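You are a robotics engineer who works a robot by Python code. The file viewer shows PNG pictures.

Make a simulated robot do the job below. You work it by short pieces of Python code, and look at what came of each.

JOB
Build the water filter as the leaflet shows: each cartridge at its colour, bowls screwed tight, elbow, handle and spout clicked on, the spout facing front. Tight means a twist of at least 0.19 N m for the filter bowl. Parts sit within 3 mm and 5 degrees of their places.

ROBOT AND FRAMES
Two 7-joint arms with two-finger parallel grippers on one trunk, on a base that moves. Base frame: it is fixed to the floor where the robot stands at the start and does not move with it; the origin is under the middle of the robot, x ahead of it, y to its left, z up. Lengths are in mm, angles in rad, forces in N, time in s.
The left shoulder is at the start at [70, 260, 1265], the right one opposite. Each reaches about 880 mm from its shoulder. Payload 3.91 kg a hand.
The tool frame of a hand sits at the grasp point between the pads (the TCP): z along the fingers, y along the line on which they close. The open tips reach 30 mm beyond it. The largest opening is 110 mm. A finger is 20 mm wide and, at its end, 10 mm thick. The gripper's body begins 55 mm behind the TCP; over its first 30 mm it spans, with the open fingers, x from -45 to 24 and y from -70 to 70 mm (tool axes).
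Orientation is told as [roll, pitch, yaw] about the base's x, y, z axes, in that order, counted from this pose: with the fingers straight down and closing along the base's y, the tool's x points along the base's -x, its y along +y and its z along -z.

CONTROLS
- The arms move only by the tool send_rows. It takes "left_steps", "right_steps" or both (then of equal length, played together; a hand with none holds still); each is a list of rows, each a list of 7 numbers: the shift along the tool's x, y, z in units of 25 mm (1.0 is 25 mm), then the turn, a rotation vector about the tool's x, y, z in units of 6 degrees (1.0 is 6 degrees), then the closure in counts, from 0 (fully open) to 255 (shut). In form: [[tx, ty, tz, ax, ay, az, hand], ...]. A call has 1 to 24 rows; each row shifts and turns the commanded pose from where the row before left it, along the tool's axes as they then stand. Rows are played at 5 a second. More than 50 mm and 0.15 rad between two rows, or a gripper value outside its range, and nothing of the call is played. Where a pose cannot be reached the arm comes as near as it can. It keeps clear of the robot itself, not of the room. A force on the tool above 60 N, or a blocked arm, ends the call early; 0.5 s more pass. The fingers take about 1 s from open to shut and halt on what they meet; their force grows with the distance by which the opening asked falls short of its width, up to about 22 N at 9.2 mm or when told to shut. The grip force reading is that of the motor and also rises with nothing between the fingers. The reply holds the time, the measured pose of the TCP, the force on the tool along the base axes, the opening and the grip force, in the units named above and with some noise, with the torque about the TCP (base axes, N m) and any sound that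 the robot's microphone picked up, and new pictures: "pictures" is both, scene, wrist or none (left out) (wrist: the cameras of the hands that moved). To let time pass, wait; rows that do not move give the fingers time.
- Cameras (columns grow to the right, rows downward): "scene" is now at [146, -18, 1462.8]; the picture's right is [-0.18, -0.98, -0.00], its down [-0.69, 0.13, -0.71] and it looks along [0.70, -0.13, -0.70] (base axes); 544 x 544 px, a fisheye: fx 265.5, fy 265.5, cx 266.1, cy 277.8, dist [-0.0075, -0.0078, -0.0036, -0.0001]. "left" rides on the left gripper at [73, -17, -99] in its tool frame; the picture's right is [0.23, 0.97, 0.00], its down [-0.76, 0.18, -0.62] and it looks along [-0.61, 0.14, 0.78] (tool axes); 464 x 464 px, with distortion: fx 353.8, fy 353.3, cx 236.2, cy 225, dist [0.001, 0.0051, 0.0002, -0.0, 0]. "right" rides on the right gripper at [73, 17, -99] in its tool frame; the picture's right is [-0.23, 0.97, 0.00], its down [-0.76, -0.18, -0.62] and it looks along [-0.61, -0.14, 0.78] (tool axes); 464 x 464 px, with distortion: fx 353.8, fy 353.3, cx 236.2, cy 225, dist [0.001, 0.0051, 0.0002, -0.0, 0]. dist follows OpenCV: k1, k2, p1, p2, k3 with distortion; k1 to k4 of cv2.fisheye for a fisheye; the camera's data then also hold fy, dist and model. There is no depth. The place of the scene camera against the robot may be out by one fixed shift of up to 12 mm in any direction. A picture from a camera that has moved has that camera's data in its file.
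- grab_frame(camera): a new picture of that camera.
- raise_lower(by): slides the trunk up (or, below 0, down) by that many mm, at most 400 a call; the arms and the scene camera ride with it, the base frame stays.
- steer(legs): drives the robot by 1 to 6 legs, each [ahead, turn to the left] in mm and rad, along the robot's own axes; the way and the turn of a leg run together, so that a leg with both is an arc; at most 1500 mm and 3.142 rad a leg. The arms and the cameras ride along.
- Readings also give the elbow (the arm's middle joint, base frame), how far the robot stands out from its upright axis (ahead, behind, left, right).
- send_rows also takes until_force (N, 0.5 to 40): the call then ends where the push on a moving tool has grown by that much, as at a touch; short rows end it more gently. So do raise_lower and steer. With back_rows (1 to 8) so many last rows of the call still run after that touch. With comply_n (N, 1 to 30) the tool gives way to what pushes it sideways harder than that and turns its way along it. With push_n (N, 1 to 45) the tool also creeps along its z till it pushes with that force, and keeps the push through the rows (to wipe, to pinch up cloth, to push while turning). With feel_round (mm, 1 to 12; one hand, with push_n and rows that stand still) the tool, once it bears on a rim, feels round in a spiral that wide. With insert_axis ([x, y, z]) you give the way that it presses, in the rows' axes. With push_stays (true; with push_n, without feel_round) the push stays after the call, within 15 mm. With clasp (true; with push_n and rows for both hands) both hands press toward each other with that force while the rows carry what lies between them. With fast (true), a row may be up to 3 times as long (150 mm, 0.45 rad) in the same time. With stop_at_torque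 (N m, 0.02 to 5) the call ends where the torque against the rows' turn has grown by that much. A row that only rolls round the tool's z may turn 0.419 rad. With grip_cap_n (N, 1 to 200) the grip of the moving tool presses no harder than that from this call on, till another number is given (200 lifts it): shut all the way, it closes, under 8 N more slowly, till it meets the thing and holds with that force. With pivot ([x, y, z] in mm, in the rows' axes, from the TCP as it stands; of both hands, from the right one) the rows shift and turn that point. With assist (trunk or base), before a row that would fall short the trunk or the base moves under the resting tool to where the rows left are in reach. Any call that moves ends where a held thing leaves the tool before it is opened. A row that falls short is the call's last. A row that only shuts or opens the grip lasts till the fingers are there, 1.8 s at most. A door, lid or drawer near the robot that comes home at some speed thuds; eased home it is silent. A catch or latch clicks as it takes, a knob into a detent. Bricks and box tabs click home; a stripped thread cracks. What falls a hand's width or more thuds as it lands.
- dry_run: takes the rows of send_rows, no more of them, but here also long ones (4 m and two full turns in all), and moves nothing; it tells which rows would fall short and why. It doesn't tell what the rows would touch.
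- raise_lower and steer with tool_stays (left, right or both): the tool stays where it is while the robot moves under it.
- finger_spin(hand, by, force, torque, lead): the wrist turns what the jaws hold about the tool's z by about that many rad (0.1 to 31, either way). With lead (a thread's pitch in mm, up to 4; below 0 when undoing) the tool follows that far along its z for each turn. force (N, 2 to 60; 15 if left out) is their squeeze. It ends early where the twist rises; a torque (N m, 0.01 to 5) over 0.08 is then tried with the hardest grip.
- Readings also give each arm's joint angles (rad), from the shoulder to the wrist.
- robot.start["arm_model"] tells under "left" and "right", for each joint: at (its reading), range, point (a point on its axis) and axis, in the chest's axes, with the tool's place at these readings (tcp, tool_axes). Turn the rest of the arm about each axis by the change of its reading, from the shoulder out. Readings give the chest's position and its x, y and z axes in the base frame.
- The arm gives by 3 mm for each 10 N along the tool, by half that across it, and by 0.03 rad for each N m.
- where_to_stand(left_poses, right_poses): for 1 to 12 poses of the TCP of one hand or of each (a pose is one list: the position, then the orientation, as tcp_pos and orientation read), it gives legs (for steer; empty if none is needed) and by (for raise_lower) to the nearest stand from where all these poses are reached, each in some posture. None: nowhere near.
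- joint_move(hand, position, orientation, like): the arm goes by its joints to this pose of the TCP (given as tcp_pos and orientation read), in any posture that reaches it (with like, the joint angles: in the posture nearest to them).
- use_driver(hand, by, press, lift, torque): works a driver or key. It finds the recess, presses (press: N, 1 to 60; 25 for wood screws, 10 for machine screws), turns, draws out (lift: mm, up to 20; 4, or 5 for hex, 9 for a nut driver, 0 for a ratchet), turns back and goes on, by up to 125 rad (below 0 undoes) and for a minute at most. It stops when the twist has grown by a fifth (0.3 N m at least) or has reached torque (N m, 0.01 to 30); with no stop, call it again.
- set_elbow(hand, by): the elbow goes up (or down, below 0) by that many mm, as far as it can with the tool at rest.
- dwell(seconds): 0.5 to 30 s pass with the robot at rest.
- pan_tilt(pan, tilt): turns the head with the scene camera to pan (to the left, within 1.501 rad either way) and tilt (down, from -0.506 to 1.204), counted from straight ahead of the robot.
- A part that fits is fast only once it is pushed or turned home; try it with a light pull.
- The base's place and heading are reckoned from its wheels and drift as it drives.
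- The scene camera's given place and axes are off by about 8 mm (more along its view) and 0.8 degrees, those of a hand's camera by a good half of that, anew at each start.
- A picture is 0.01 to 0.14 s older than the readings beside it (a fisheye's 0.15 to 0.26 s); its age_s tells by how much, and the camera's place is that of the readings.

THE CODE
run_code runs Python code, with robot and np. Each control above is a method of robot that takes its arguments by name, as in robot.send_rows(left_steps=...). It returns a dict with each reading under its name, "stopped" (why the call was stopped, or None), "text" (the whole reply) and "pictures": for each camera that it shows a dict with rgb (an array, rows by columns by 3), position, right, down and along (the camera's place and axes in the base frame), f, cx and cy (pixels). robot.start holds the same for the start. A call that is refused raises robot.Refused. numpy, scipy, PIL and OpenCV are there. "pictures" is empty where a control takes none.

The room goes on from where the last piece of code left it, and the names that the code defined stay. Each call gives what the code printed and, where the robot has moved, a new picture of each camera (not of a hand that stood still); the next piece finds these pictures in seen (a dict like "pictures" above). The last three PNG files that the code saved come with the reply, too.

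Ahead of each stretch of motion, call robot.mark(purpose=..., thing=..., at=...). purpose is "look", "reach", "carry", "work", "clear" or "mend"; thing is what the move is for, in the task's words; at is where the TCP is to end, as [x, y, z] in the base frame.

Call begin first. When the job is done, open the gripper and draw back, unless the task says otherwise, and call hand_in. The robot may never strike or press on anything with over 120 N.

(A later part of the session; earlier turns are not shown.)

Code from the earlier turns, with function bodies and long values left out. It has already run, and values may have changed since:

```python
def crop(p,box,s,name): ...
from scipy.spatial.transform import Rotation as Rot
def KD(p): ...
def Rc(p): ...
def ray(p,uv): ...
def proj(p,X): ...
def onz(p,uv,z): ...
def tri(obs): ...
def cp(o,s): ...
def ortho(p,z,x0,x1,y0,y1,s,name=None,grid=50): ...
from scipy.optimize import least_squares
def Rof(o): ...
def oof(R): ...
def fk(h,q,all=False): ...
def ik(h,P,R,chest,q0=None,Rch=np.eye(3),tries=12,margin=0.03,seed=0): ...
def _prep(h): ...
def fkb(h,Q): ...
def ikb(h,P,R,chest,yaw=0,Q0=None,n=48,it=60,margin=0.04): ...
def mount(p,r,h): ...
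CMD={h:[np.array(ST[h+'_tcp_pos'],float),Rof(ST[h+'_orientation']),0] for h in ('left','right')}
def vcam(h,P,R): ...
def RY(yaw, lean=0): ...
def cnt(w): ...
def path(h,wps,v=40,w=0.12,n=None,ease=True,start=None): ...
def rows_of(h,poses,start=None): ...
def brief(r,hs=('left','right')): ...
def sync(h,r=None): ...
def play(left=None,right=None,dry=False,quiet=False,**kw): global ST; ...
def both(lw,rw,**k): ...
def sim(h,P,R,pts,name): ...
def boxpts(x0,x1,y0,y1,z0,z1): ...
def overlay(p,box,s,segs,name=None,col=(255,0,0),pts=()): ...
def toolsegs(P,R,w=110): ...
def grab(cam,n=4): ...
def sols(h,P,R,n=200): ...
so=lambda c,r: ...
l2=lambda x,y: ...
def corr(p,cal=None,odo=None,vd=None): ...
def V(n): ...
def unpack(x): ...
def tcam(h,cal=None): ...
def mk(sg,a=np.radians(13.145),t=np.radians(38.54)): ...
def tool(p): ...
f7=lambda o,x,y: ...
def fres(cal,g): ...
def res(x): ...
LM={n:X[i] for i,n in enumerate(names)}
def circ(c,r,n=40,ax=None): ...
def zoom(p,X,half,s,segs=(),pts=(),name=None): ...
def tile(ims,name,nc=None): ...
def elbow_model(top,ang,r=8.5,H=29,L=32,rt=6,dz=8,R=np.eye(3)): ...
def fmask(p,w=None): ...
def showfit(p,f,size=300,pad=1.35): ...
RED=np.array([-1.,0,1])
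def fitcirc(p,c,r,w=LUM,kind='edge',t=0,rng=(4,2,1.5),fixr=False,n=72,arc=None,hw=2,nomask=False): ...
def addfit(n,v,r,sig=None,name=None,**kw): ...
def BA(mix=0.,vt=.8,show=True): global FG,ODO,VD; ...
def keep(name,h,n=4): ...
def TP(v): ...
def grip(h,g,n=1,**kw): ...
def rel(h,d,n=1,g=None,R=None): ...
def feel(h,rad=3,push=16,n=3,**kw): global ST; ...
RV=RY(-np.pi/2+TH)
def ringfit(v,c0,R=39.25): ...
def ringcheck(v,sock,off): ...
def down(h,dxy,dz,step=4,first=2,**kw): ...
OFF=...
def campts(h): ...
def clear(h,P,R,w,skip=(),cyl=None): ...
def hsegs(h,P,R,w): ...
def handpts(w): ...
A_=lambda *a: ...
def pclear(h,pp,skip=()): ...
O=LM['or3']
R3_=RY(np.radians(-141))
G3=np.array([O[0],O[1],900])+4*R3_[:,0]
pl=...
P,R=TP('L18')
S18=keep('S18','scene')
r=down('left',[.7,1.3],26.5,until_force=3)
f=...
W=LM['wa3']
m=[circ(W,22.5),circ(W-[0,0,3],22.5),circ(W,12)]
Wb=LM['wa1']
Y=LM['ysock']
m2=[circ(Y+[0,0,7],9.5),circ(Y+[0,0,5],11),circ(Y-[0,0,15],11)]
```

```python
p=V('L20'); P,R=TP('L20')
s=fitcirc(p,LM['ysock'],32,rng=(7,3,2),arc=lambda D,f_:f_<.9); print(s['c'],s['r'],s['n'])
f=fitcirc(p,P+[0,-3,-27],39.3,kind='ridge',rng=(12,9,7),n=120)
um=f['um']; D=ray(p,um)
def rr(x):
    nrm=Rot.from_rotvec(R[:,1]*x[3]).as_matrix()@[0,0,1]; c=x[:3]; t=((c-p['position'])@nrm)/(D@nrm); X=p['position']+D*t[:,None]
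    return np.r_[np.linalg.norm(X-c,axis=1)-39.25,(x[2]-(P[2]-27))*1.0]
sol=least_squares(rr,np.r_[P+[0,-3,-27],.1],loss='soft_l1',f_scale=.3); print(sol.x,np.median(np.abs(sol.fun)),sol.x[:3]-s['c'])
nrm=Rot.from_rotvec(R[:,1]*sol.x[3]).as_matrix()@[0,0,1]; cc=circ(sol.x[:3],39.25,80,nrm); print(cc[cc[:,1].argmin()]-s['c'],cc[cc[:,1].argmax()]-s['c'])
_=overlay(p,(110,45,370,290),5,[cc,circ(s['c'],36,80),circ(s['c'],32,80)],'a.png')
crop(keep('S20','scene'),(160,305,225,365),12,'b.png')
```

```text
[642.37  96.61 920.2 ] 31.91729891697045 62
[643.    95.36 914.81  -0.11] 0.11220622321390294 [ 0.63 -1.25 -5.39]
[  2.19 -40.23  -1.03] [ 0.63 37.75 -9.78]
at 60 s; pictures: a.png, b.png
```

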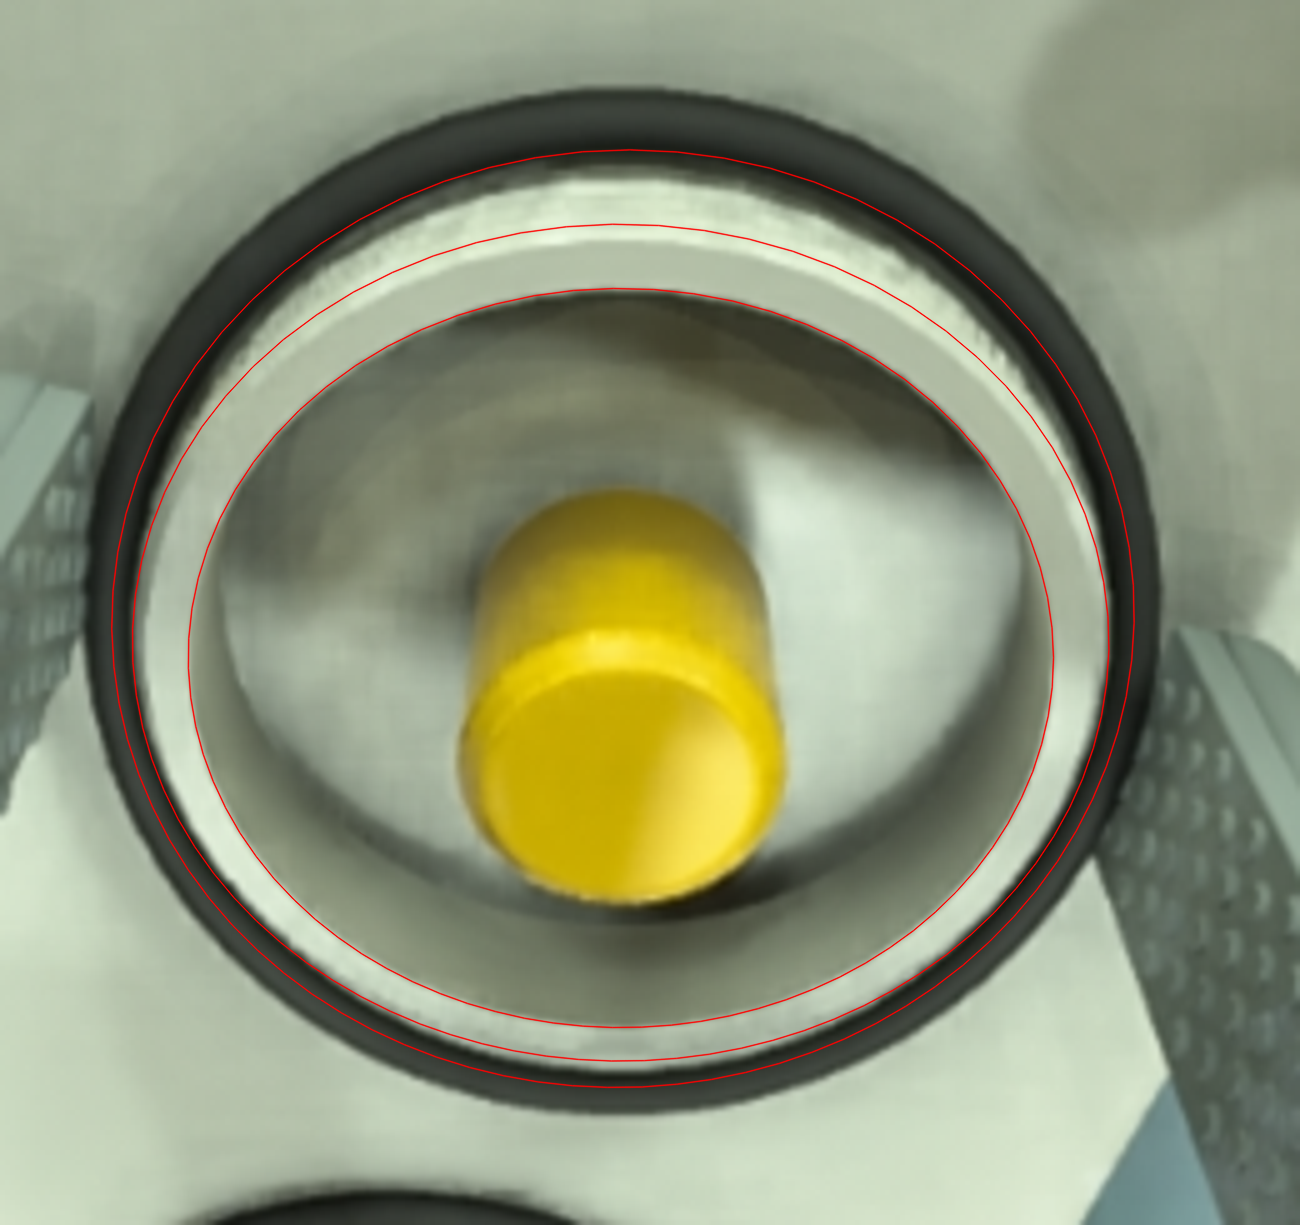

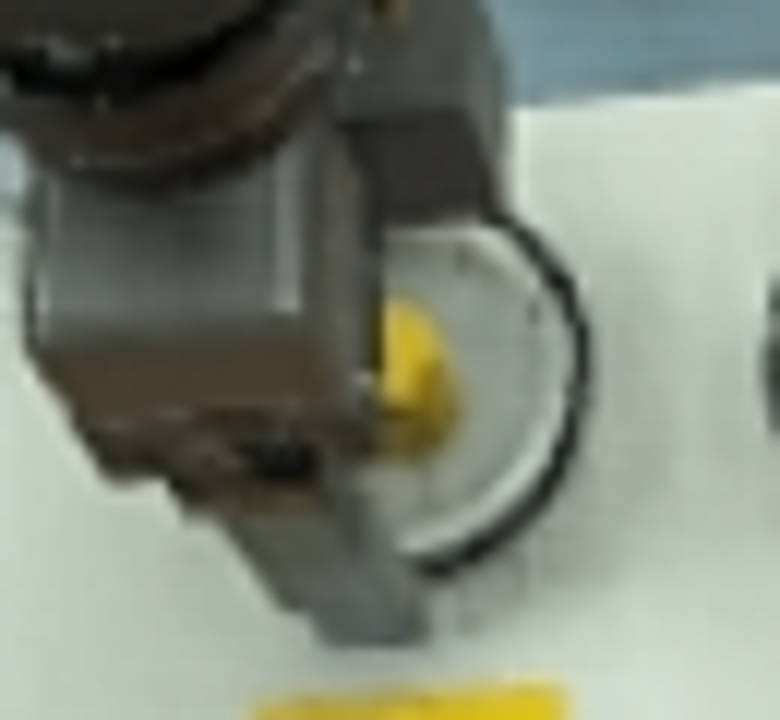

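```python
robot.mark(purpose='mend',thing='O-ring',at=[642.5,97,936])
r=down('left',[-.5,-1.6],5.5,step=1.5,first=0,until_force=5)
L21=keep('L21','left'); print(TP('L21')[0])
crop(L21,(110,45,370,290),4,'a.png')
```

```text
left tcp [640.9, 97.7, 936.5] ori [0.003, 0.001, -1.633] err [-1.7  0.9  0.4] F [1.6, -0.2, 1.3] M [0.02, -0.02, -0.03] w 81.2 gf 11.2 q [ 1.71  0.2  -2.02  2.05 -1.13 -0.06  1.74]
t 61.7 chest [226.1, -1.7, 1262.9] stopped: None ["left joints allow a turn about the tool's z of: [4.712, -1.222]"]
[641.34  97.95 936.78]
at 62 s; pictures: scene, left, a.png
```

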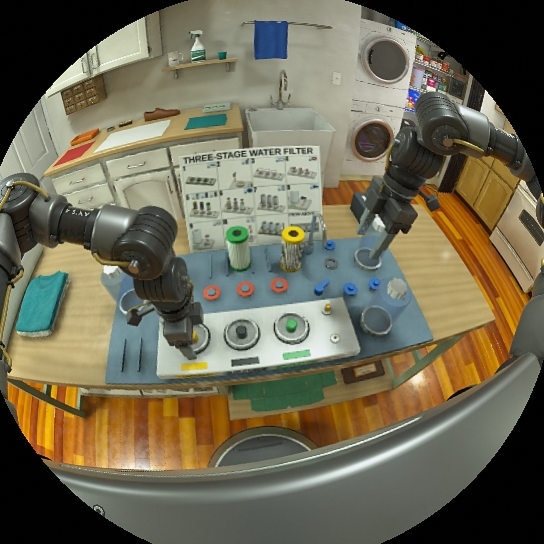

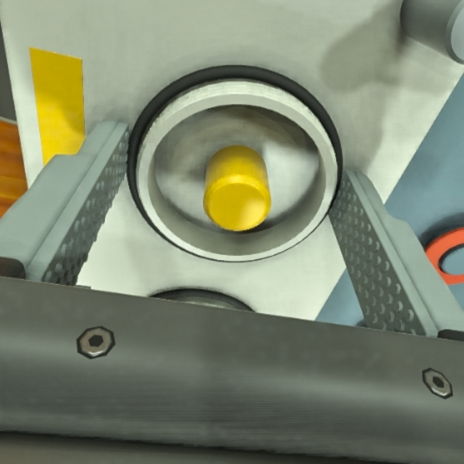

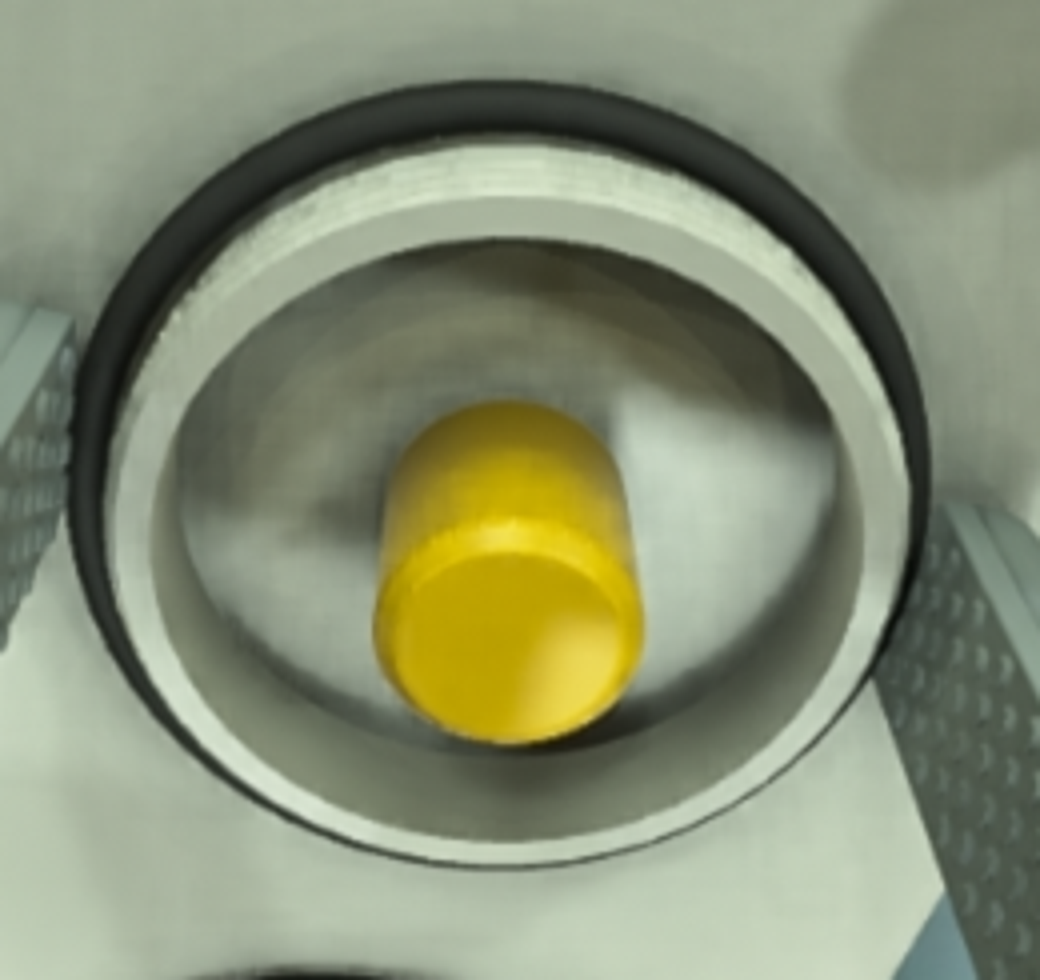

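```python
robot.mark(purpose='clear',thing='O-ring',at=[645,95,975])
r=grip('left',cnt(93),quiet=True)
W=LM['wa1']; G=np.array([W[0],W[1],907.]); P0=CMD['left'][0]; RW=RY(-1.2)
robot.mark(purpose='reach',thing='red washer',at=list(G))
pp=path('left',[(P0+[3,-1,38],),([715,68,990],RY(-1.4),cnt(70)),(G+[-5,2,50],RW,cnt(58)),(G+[0,0,14],RW,cnt(58))],v=42); print(pclear('left',pp))
r=play(left=pp)
def washfit(v,c0):
    p=V(v); f=fitcirc(p,c0,22.7,w=RED,t=3,rng=(8,3,2)); return f
L22=keep('L22','left'); P,R=TP('L22'); f=washfit('L22',W); print(P,f['c'],f['r'],f['n'],f['rms'],f['c']-P)
S22=keep('S22','scene'); crop(S22,(150,290,360,385),6,'a.png')
_=zoom(V('L22'),W,75,6,[f['curve'],circ(f['c'],12.5)],name='b.png')
```

```text
(47, 'tube', [643.0, 97.0, 950.0])
left tcp [782.4, 45.9, 921.9] ori [-0.001, -0.002, -1.201] err [-1.   0.2  0.9] F [-1.5, -0.8, 0.0] M [-0.03, -0.04, 0.03] w 57.7 gf 0.1 q [ 1.65  0.01 -2.04  1.33 -1.13  0.18  1.71]
t 64.3 chest [226.1, -1.4, 1262.7] stopped: None ["left joints allow a turn about the tool's z of: [5.061, -1.396]"]
[782.13  45.99 921.84] [783.39  46.5  881.74] 22.450556070154057 72 0.15486637519137478 [  1.26   0.51 -40.1 ]
at 64 s; pictures: scene, left, a.png, b.png
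```

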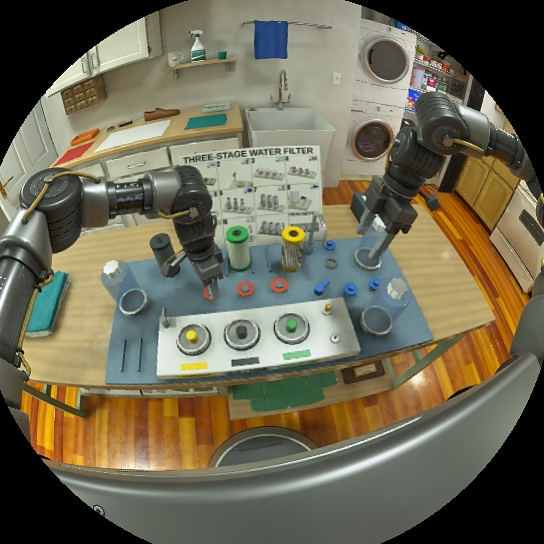

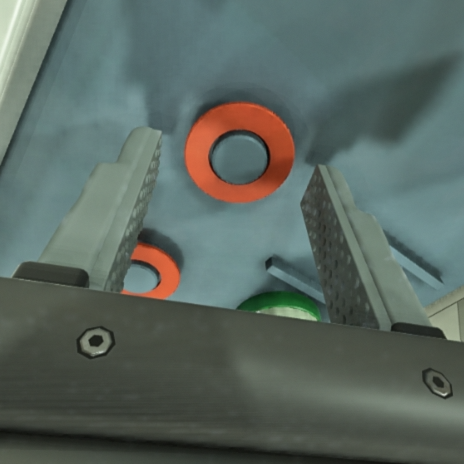

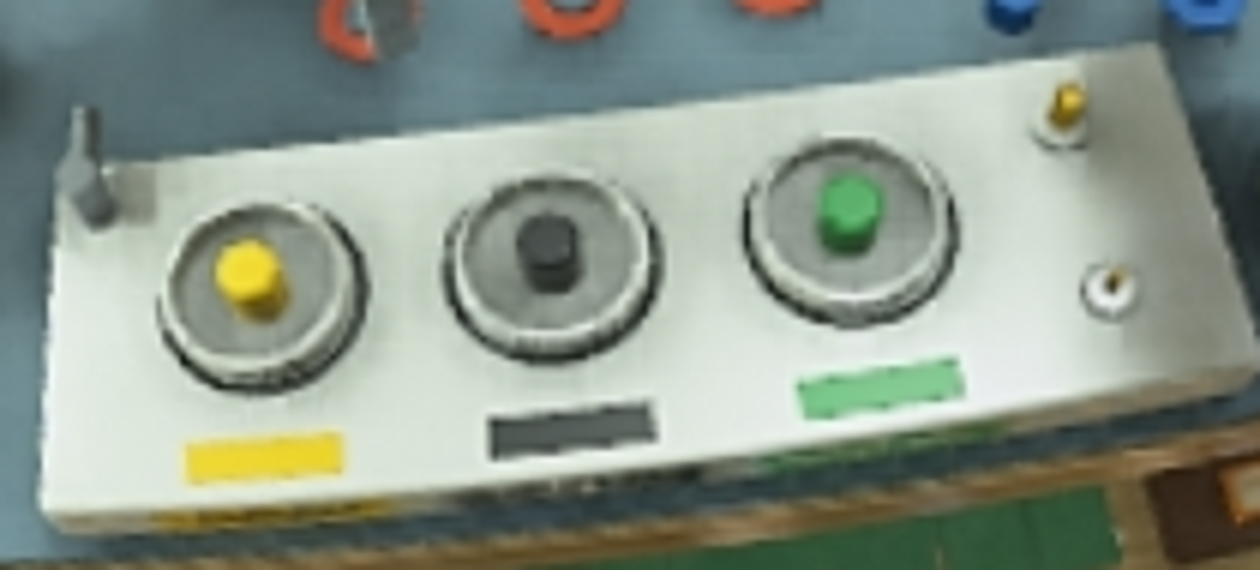

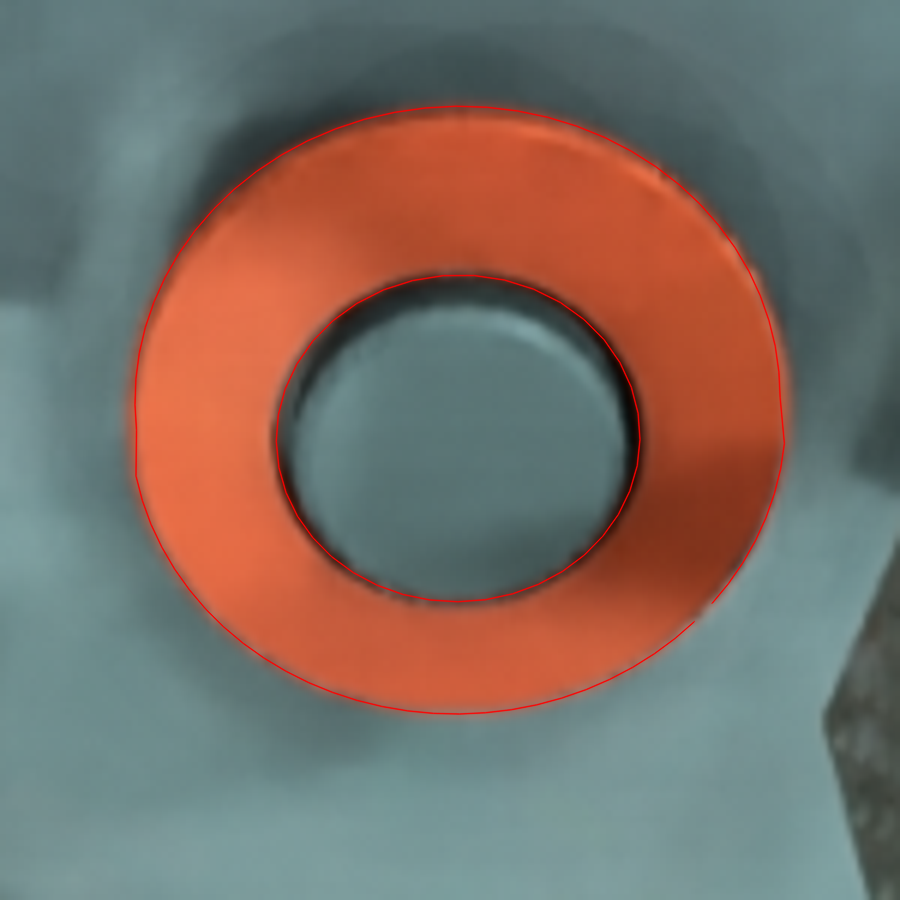

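```python
def approach(h,d,w0,w1,n=2):
    "last short way in, then shut to width w1"
    r=play(**{h:rel(h,d,n,g=cnt(w0))+rel(h,d,1,g=cnt(w0))},quiet=True); return r
r=approach('left',[1.2,.8,907.3-P[2]],54,0); brief(r,['left'])
L23=keep('L23','left'); P,R=TP('L23'); f=washfit('L23',W); print(P,f['c']-P)
if abs(P[2]-907.3)<1.6 and np.abs((f['c']-P)[:2]).max()<2.5:
    r=grip('left',cnt(38))
    L24=keep('L24','left'); P,R=TP('L24'); f=washfit('L24',W); print(P,f['c']-P,f['r']); OFF=f['c']-P
```

```text
left tcp [783.8, 46.3, 907.0] ori [-0.001, -0.002, -1.201] err [-0.8 -0.2  0.5] F [0.4, -0.4, 0.3] M [-0.01, -0.05, -0.02] w 54.4 gf 0.0 q [ 1.62  0.01 -2.05  1.31 -1.12  0.17  1.69]
t 65.3 chest [226.0, -1.5, 1262.7] stopped: None ["left joints allow a turn about the tool's z of: [4.887, -1.396]"]
[783.8   46.61 906.98] [  0.08  -1.6  -25.24]
left tcp [784.1, 46.1, 906.8] ori [-0.001, -0.002, -1.201] err [-0.5 -0.4  0.3] F [0.9, 1.0, -0.3] M [-0.02, -0.03, 0.06] w 42.1 gf 8.6 q [ 1.62  0.   -2.05  1.3  -1.12  0.17  1.69]
t 66.1 chest [226.1, -1.5, 1262.7] stopped: None ["left joints allow a turn about the tool's z of: [4.887, -1.396]"]
[784.09  46.42 906.72] [  0.54  -1.5  -24.98] 22.515184807500688
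at 66 s; pictures: scene, left
```

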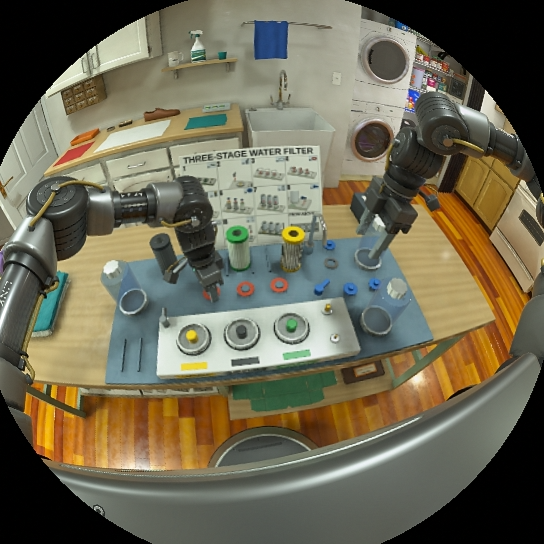

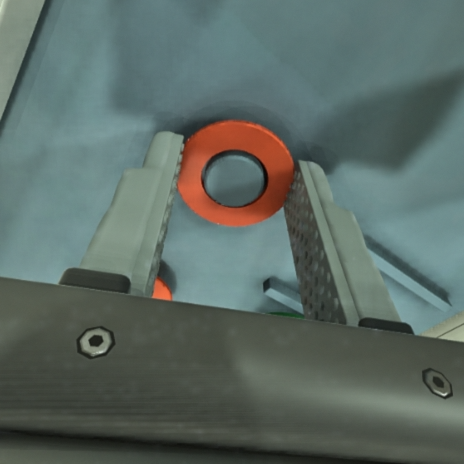

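```python
Sy=LM['ysock']; T=np.array([Sy[0],Sy[1],938.])-OFF; P0=CMD['left'][0]
W3=LM['wa3']; RW3=RY(-0.05,0.15); G3=W3-[0,0,1]-25.5*RW3[:,2]+2*RW3[:,0]
print(G3,clear('right',G3,RW3,56))
pl=path('left',[(P0+[0,0,35],),([720,68,985],),(T+[4,-1,12],),(T,)],v=36)
pr=path('right',[([715,-190,1075],RY(.6,.17)),(G3-70*RW3[:,2],RW3,cnt(58)),(G3-14*RW3[:,2],RW3,cnt(56))],v=42)
print(pclear('left',pl),pclear('right',pr),len(pl),len(pr))
print(robot.dry_run(right_steps=rows_of('right',pr))['text'])
robot.mark(purpose='carry',thing='red washer',at=list(T-[0,0,11]))
r=play(left=pl,right=pr)
def washcheck(v,sock,off):
    P,R=TP(v); p=V(v); f=fitcirc(p,P+off,22.7,w=RED,t=2,rng=(8,3,2)); s=fitcirc(p,LM[sock],32.,rng=(7,3,2),arc=lambda D,f_:f_<.8)
    print('TCP',P,'washer',f['c'],round(f['r'],2),f['n'],round(f['rms'],2),'in hand',f['c']-P,'| socket',s['c'],round(s['r'],2),s['n'],round(s['rms'],2),'model',LM[sock]); print('washer - socket',f['c']-s['c'])
    _=zoom(p,LM[sock],110,4,[f['curve'],s['curve'],circ(s['c']+[0,0,9],9.7)],name='a.png'); return f,s
L25=keep('L25','left'); f,s=washcheck('L25','ysock',OFF)
R25=keep('R25','right'); P,R=TP('R25'); f3=washfit('R25',W3); print(P,f3['c'],f3['r'],f3['n'],W3)
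```

```text
[ 767.5  -133.84  905.66] [(21, 'yellow'), (49, 'spout4'), (53, 'spout3')]
(41, 'elbow', [641.0, 98.0, 963.0]) (23, 'yellow', [765.0, -134.0, 920.0]) 7 16
every row is in reach
left tcp [640.5, 96.8, 964.2] ori [-0.001, -0.002, -1.201] err [-0.6 -0.9  1.2] F [0.5, -0.2, -1.3] M [-0.01, -0.01, 0.03] w 42.2 gf 8.6 q [ 1.72  0.22 -1.94  2.07 -1.21 -0.03  2.19]
right tcp [768.5, -134.0, 919.1] ori [0.005, -0.151, -0.05] err [ 3.1 -0.3 -0.4] F [-0.1, -0.1, 0.5] M [-0.02, 0.0, 0.0] w 56.2 gf 0.1 q [ 1.55  0.31 -1.86  1.66 -1.24 -0.19  2.96]
t 70.2 chest [225.3, -0.3, 1271.2] stopped: None ["left joints allow a turn about the tool's z of: [5.236, -0.698]", "right joints allow a turn about the tool's z of: [0.0, -6.109]"]
TCP [640.69  97.2  964.12] washer [640.84  95.85 939.15] 22.65 46 0.4 in hand [  0.15  -1.34 -24.98] | socket [641.91  96.49 920.2 ] 32.06 15 0.05 model [641.59  96.18 920.2 ]
washer - socket [-1.07 -0.63 18.94]
[ 767.55 -133.76  919.59] [ 771.83 -134.76  881.74] 22.353654414392377 72 [ 773.28 -134.13  881.74]
at 70 s; pictures: scene, right, left, a.png
```

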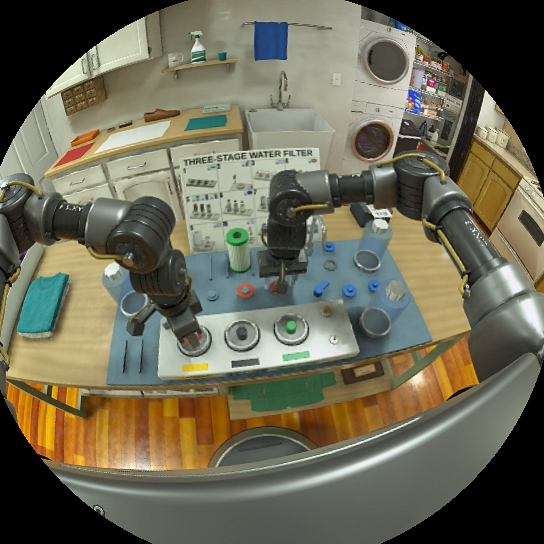

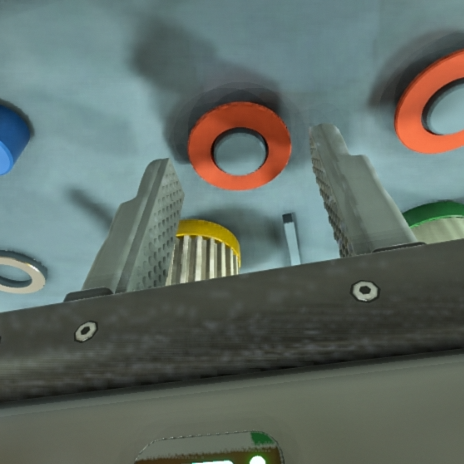

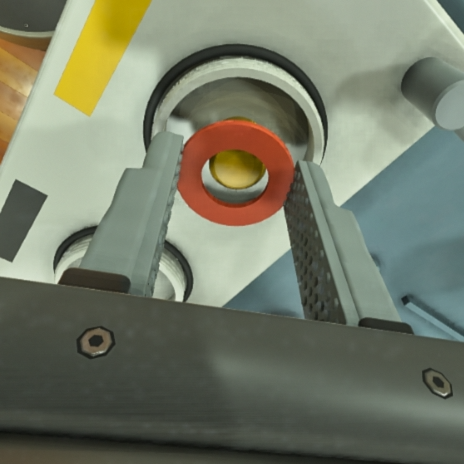

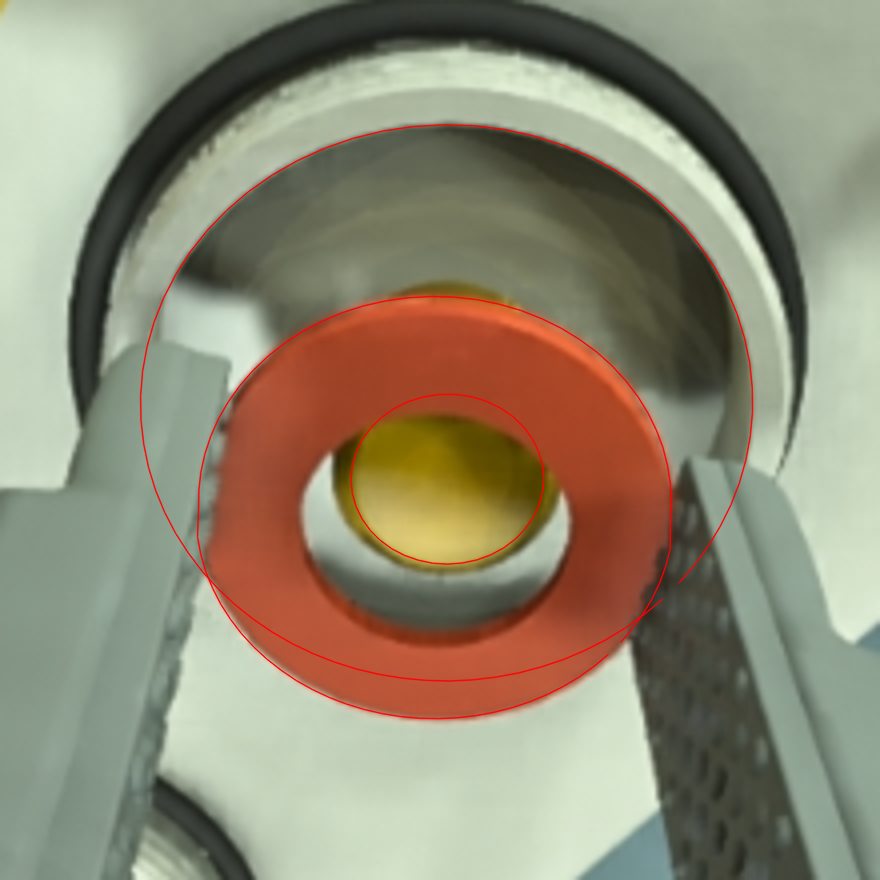

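```python
def downp(h,dxy,dz,step=4,first=2):
    P0,RR,g=CMD[h]; zs=np.linspace(first,dz,int(np.ceil((dz-first)/step))+1)
    return [(P0+[dxy[0],dxy[1],-z],RR,g) for z in zs]
r=play(left=downp('left',[1.0,.6],12.7,3,1),right=rel('right',[-1.5,-.7,-13.6],3,g=cnt(54)),until_force=3)
L26=keep('L26','left'); P,R=TP('L26'); print(P); crop(L26,(120,40,360,280),4,'a.png')
R26=keep('R26','right'); P,R=TP('R26'); f3=washfit('R26',W3); print(P,f3['c'],R.T@(f3['c']-P))
```

```text
left tcp [640.3, 97.9, 950.4] ori [-0.001, -0.002, -1.201] err [-1.8 -0.4  0.1] F [-0.6, -0.6, 0.8] M [-0.03, 0.02, 0.03] w 42.2 gf 9.0 q [ 1.69  0.22 -1.95  2.05 -1.2  -0.06  2.17]
right tcp [768.2, -134.7, 904.5] ori [0.005, -0.151, -0.05] err [ 4.3 -0.3 -1.4] F [0.2, 0.8, 0.3] M [0.01, -0.02, -0.01] w 54.5 gf 0.1 q [ 1.52  0.31 -1.87  1.64 -1.23 -0.22  2.95]
t 71.7 chest [225.4, -0.6, 1271.2] stopped: None ["left joints allow a turn about the tool's z of: [5.236, -0.873]", "right joints allow a turn about the tool's z of: [0.0, -6.109]"]
[640.69  97.71 950.32]
[ 767.46 -134.88  904.32] [ 771.44 -134.38  881.74] [-0.54  0.62 22.91]
at 72 s; pictures: scene, right, left, a.png
```

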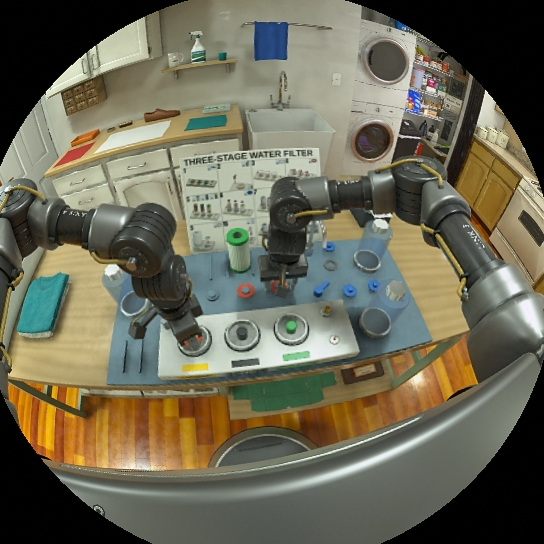

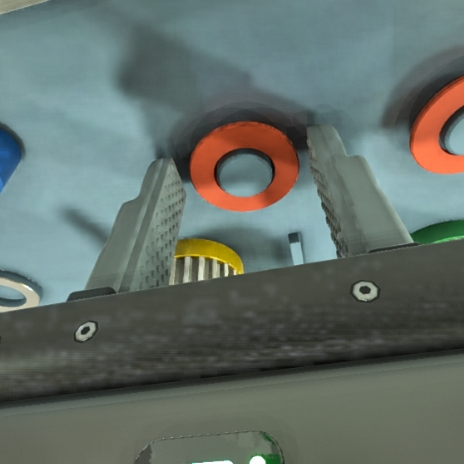

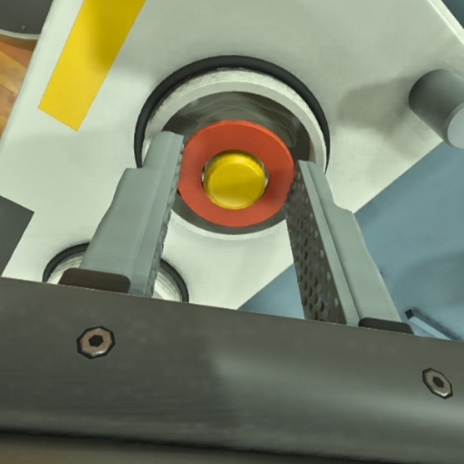

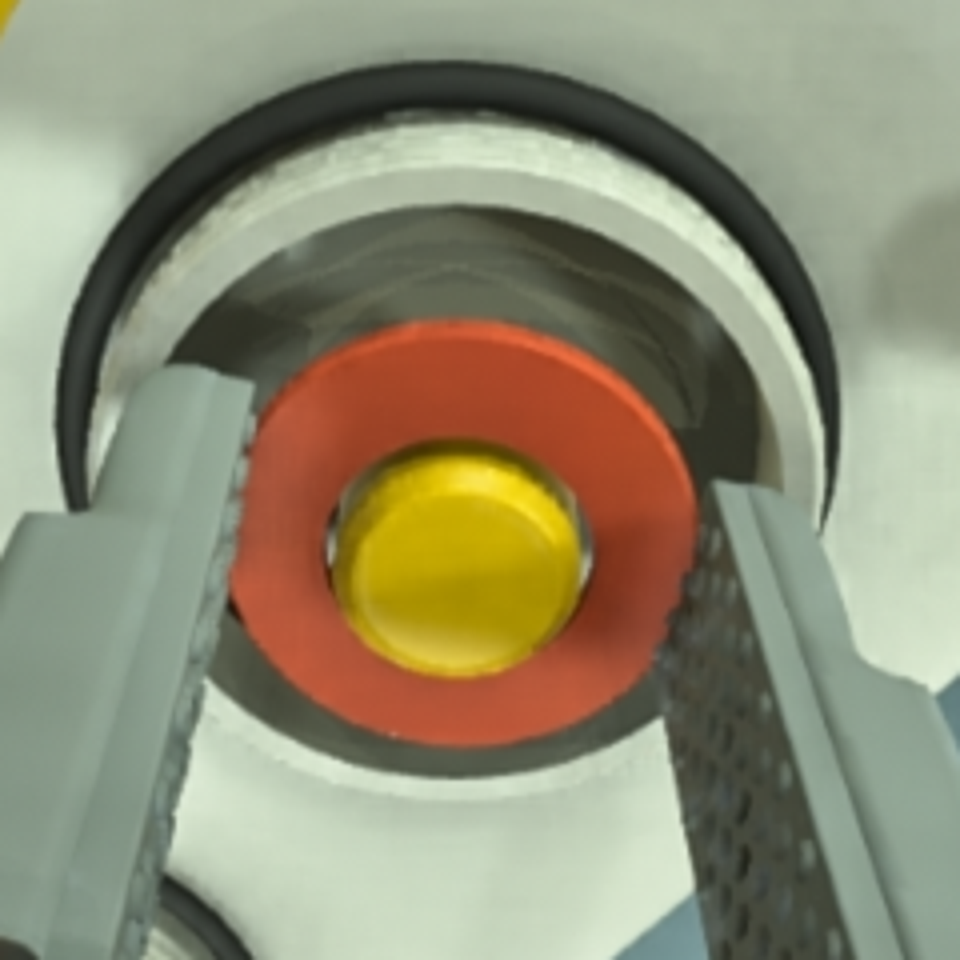

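```python
robot.mark(purpose='clear',thing='red washer',at=list(CMD['left'][0]))
r=play(left=rel('left',[0,0,0],1,g=cnt(54))*5,right=rel('right',[-.8,.3,3],1,g=cnt(50))+rel('right',[-.8,.3,3],1,g=cnt(38))*4)
L27=keep('L27','left'); P,R=TP('L27'); Y=LM['ysock']
f=fitcirc(V('L27'),[Y[0],Y[1],907.5],22.7,w=RED,t=2,rng=(8,3,2)); print(f['c'],f['r'],f['n'],f['rms'])
_=zoom(V('L27'),Y,110,4,[f['curve']],name='a.png')
R27=keep('R27','right'); P,R=TP('R27'); f3=washfit('R27',W3); print(P,f3['c'],f3['r'],R.T@(f3['c']-P)); OFFR=f3['c']-P
```

```text
left tcp [640.6, 97.9, 950.1] ori [-0.001, -0.002, -1.201] err [-1.5 -0.4 -0.2] F [0.2, 0.4, 0.3] M [-0.01, 0.02, 0.03] w 54.0 gf 0.1 q [ 1.69  0.22 -1.95  2.05 -1.2  -0.06  2.17]
right tcp [767.5, -134.2, 908.1] ori [0.004, -0.151, -0.052] err [ 4.4 -0.1 -0.8] F [0.1, 0.1, -0.7] M [-0.01, 0.0, -0.02] w 45.2 gf 17.1 q [ 1.52  0.31 -1.87  1.65 -1.23 -0.21  2.95]
t 73.0 chest [225.5, -0.6, 1271.2] stopped: None ["left joints allow a turn about the tool's z of: [5.236, -0.873]", "right joints allow a turn about the tool's z of: [0.0, -6.109]"]
[641.53  96.24 907.5 ] 22.500863121606677 61 0.16956055244319596
[ 766.34 -134.31  907.63] [ 772.72 -134.31  881.74] 22.432806090246125 [-2.47  0.2  26.54]
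at 73 s; pictures: scene, right, left, a.png
```

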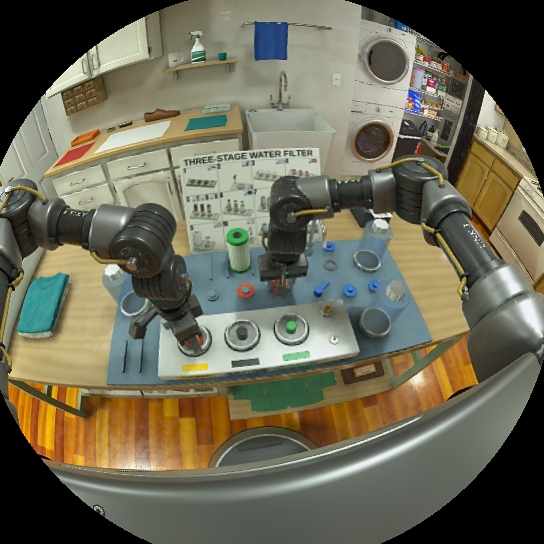

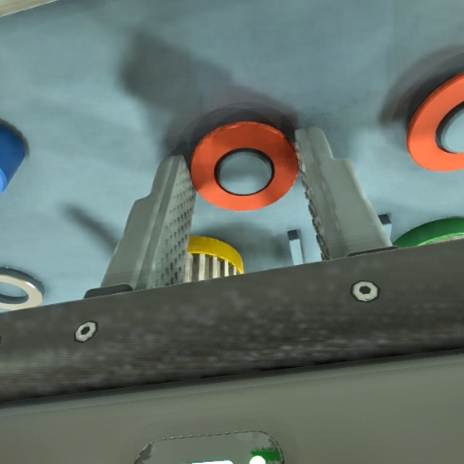

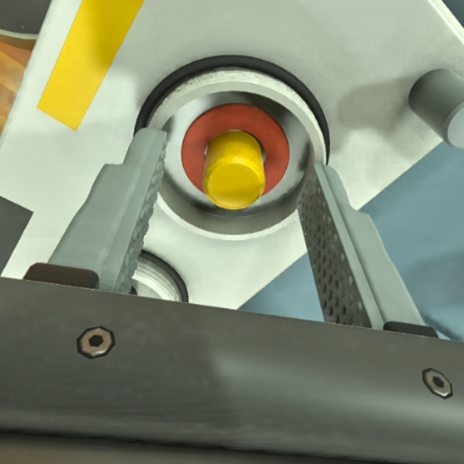

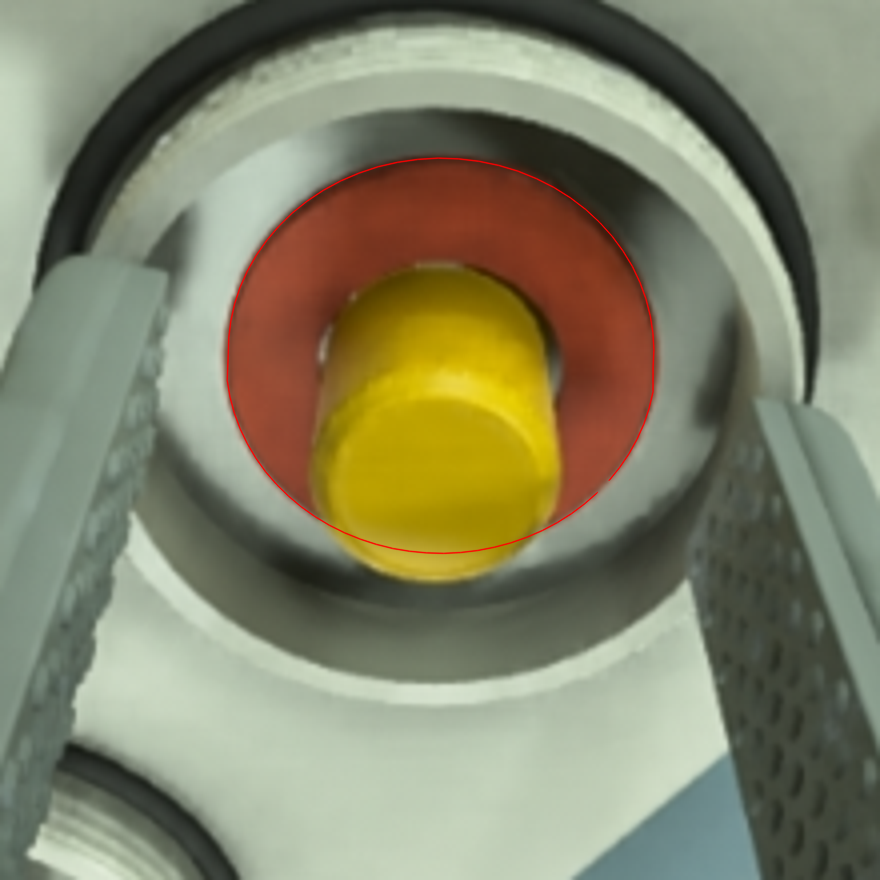

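```python
Sg=LM['gsock']; RG=RY(0.6,0.15); Z=Rot.from_euler('z',0.65).as_matrix(); OFFR=Z@OFFR
T=np.array([Sg[0],Sg[1],938.])-OFFR-[2,0,0]; P0=CMD['right'][0]
pr=path('right',[(P0+[-1,0,35],),([700,-135,988],RY(.25,.15)),(T+[4,-1,12],RG),(T,RG)],v=36)
W2=LM['wa2']; RW=RY(-0.45); G=np.array([W2[0],W2[1],907.]); P0=CMD['left'][0]
pl=path('left',[(P0+[2,0,38],),([725,45,995],RY(-.9)),(G+[-5,6,55],RW,cnt(58)),(G+[0,0,14],RW,cnt(58))],v=40)
print(pclear('left',pl),pclear('right',pr),len(pl),len(pr))
print(robot.dry_run(left_steps=rows_of('left',pl),right_steps=rows_of('right',pr+[pr[-1]]*(len(pl)-len(pr))))['text'])
```

```text
(18, 'green', [778.0, -44.0, 921.0]) (25, 'yellow', [763.0, -134.0, 920.0]) 10 8
every row is in reach
at 73 s; pictures: scene
```

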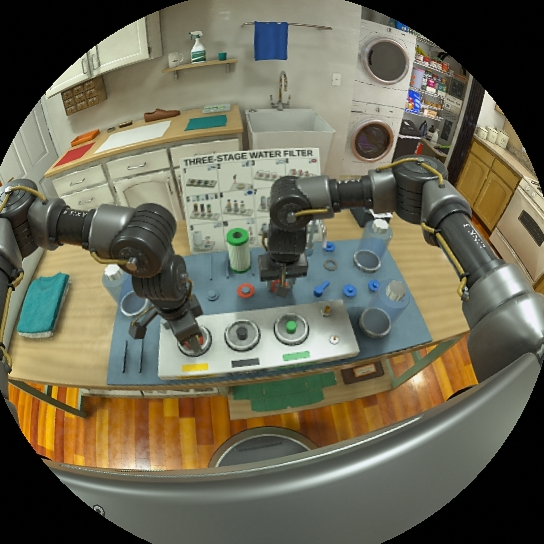

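```python
from scipy.spatial import cKDTree
def hh(pl,pr):
    n=max(len(pl),len(pr)); o=[]
    for i in range(n):
        a=pl[min(i,len(pl)-1)]; b=pr[min(i,len(pr)-1)]
        A=np.vstack([handpts(110*(1-a[2]/255)),campts('left')])@a[1].T+a[0]; B=np.vstack([handpts(110*(1-b[2]/255)),campts('right')])@b[1].T+b[0]
        o.append(round(cKDTree(A).query(B)[0].min()))
    return min(o)
pl=[tuple(CMD['left'])]*2+pl; print(hh(pl,pr))
robot.mark(purpose='carry',thing='red washer',at=list(T-[0,0,11]))
if hh(pl,pr)>25:
    r=play(left=pl,right=pr)
    R28=keep('R28','right'); f,s=washcheck('R28','gsock',OFFR)
    L28=keep('L28','left'); P,R=TP('L28'); f2=washfit('L28',W2); print(P,f2['c'],f2['r'],f2['n'],f2['c']-P)
```

```text
63
left tcp [776.7, -43.0, 920.2] ori [-0.002, 0.0, -0.447] err [-1.8  1.  -0.8] F [-0.2, 0.1, -0.2] M [0.04, 0.03, 0.01] w 56.8 gf 0.0 q [ 1.6  -0.23 -2.02  1.06 -1.18  0.24  2.45]
right tcp [626.0, -131.6, 962.3] ori [0.006, -0.154, 0.599] err [ 4.6 -0.3 -1.6] F [-0.3, 0.5, -0.1] M [-0.01, 0.01, -0.03] w 45.2 gf 17.4 q [ 1.7   0.36 -1.93  2.29 -1.2  -0.26  2.85]
t 75.9 chest [224.8, -1.3, 1267.6] stopped: None ["left joints allow a turn about the tool's z of: [5.76, -0.698]", "right joints allow a turn about the tool's z of: [0.0, -5.76]"]
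TCP [ 624.5  -131.32  962.1 ] washer [ 629.44 -127.58  936.21] 22.69 51 0.15 in hand [  4.93   3.74 -25.88] | socket [ 626.41 -129.44  920.2 ] 31.6 24 0.21 model [ 628.48 -127.44  920.2 ]
washer - socket [ 3.03  1.86 16.02]
[777.1  -44.24 920.34] [778.76 -44.62 881.76] 22.432101853512243 72 [  1.66  -0.38 -38.58]
at 76 s; pictures: scene, right, left, a.png
```

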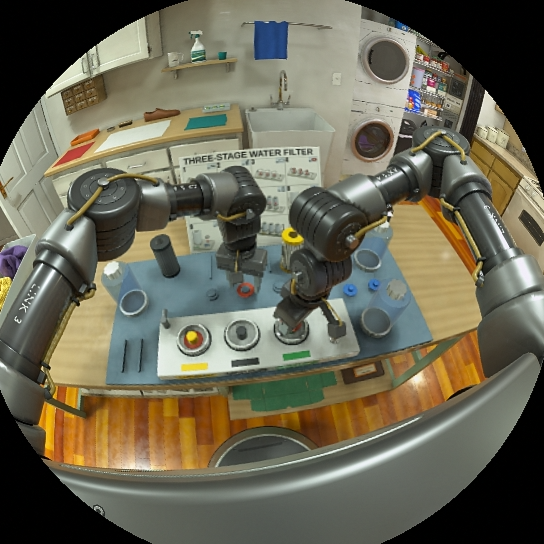

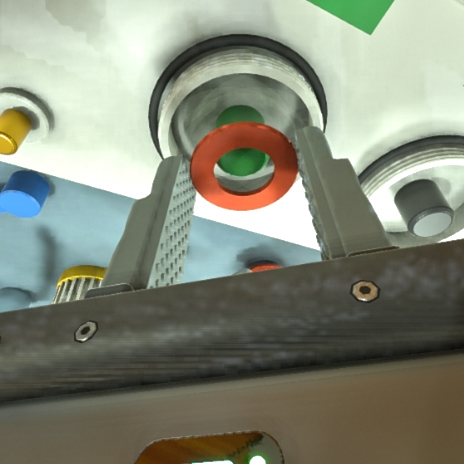

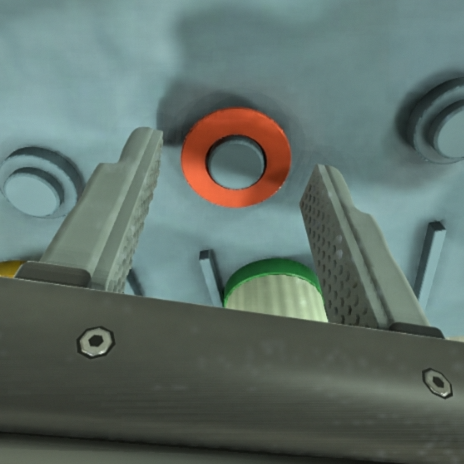

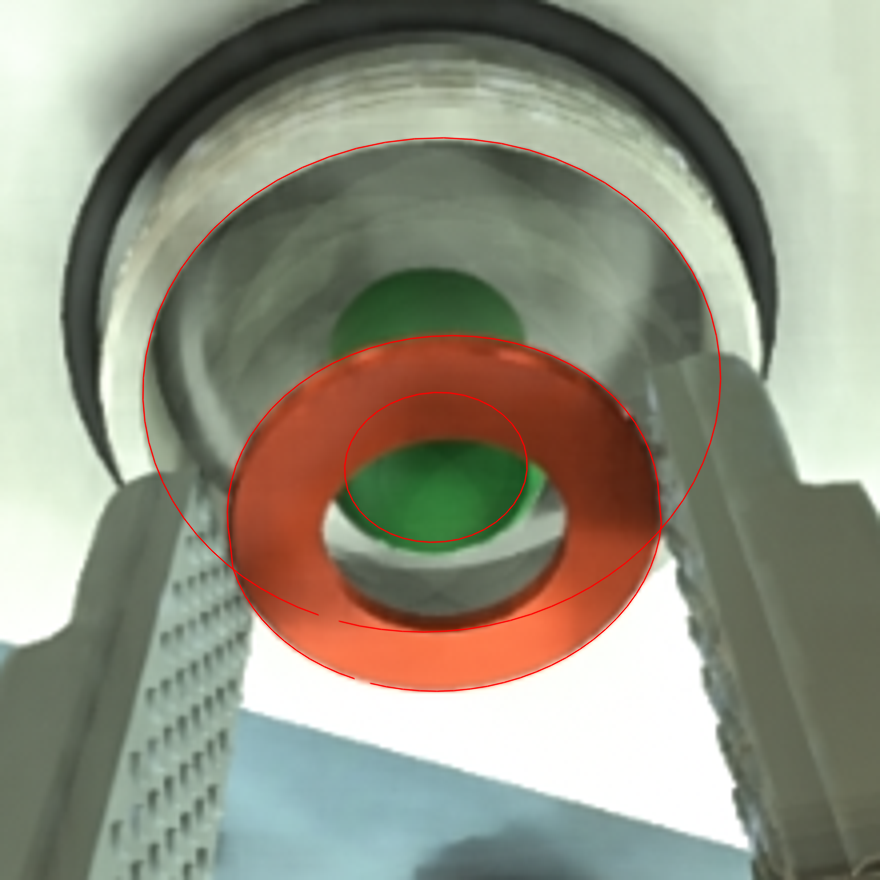

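```python
r=play(right=downp('right',[-1.9,-1.0],11,2.5,.5),left=rel('left',[1.6,-.3,-12.6],3,g=cnt(54)),until_force=3)
R29=keep('R29','right'); P,R=TP('R29'); print(P); crop(R29,(120,40,360,280),4,'a.png')
L29=keep('L29','left'); P,R=TP('L29'); f2=washfit('L29',W2); print(P,f2['c'],R.T@(f2['c']-P))
```

```text
left tcp [777.9, -43.7, 908.4] ori [-0.004, 0.0, -0.447] err [-2.2  0.6 -0. ] F [-0.5, -0.4, 0.4] M [0.01, 0.01, -0.02] w 54.1 gf 0.1 q [ 1.57 -0.23 -2.03  1.03 -1.17  0.23  2.44]
right tcp [624.8, -131.7, 953.0] ori [0.006, -0.153, 0.599] err [5.3 0.6 0.1] F [-0.4, -0.1, -0.4] M [0.0, 0.03, -0.01] w 45.2 gf 17.1 q [ 1.67  0.36 -1.94  2.28 -1.2  -0.29  2.84]
t 77.5 chest [225.2, -1.5, 1267.6] stopped: None ["left joints allow a turn about the tool's z of: [5.76, -0.698]", "right joints allow a turn about the tool's z of: [0.175, -5.76]"]
[ 623.86 -132.01  951.9 ]
[777.74 -44.05 908.37] [777.95 -45.06 881.76] [-0.64 -0.78 26.61]
at 78 s; pictures: scene, right, left, a.png
```

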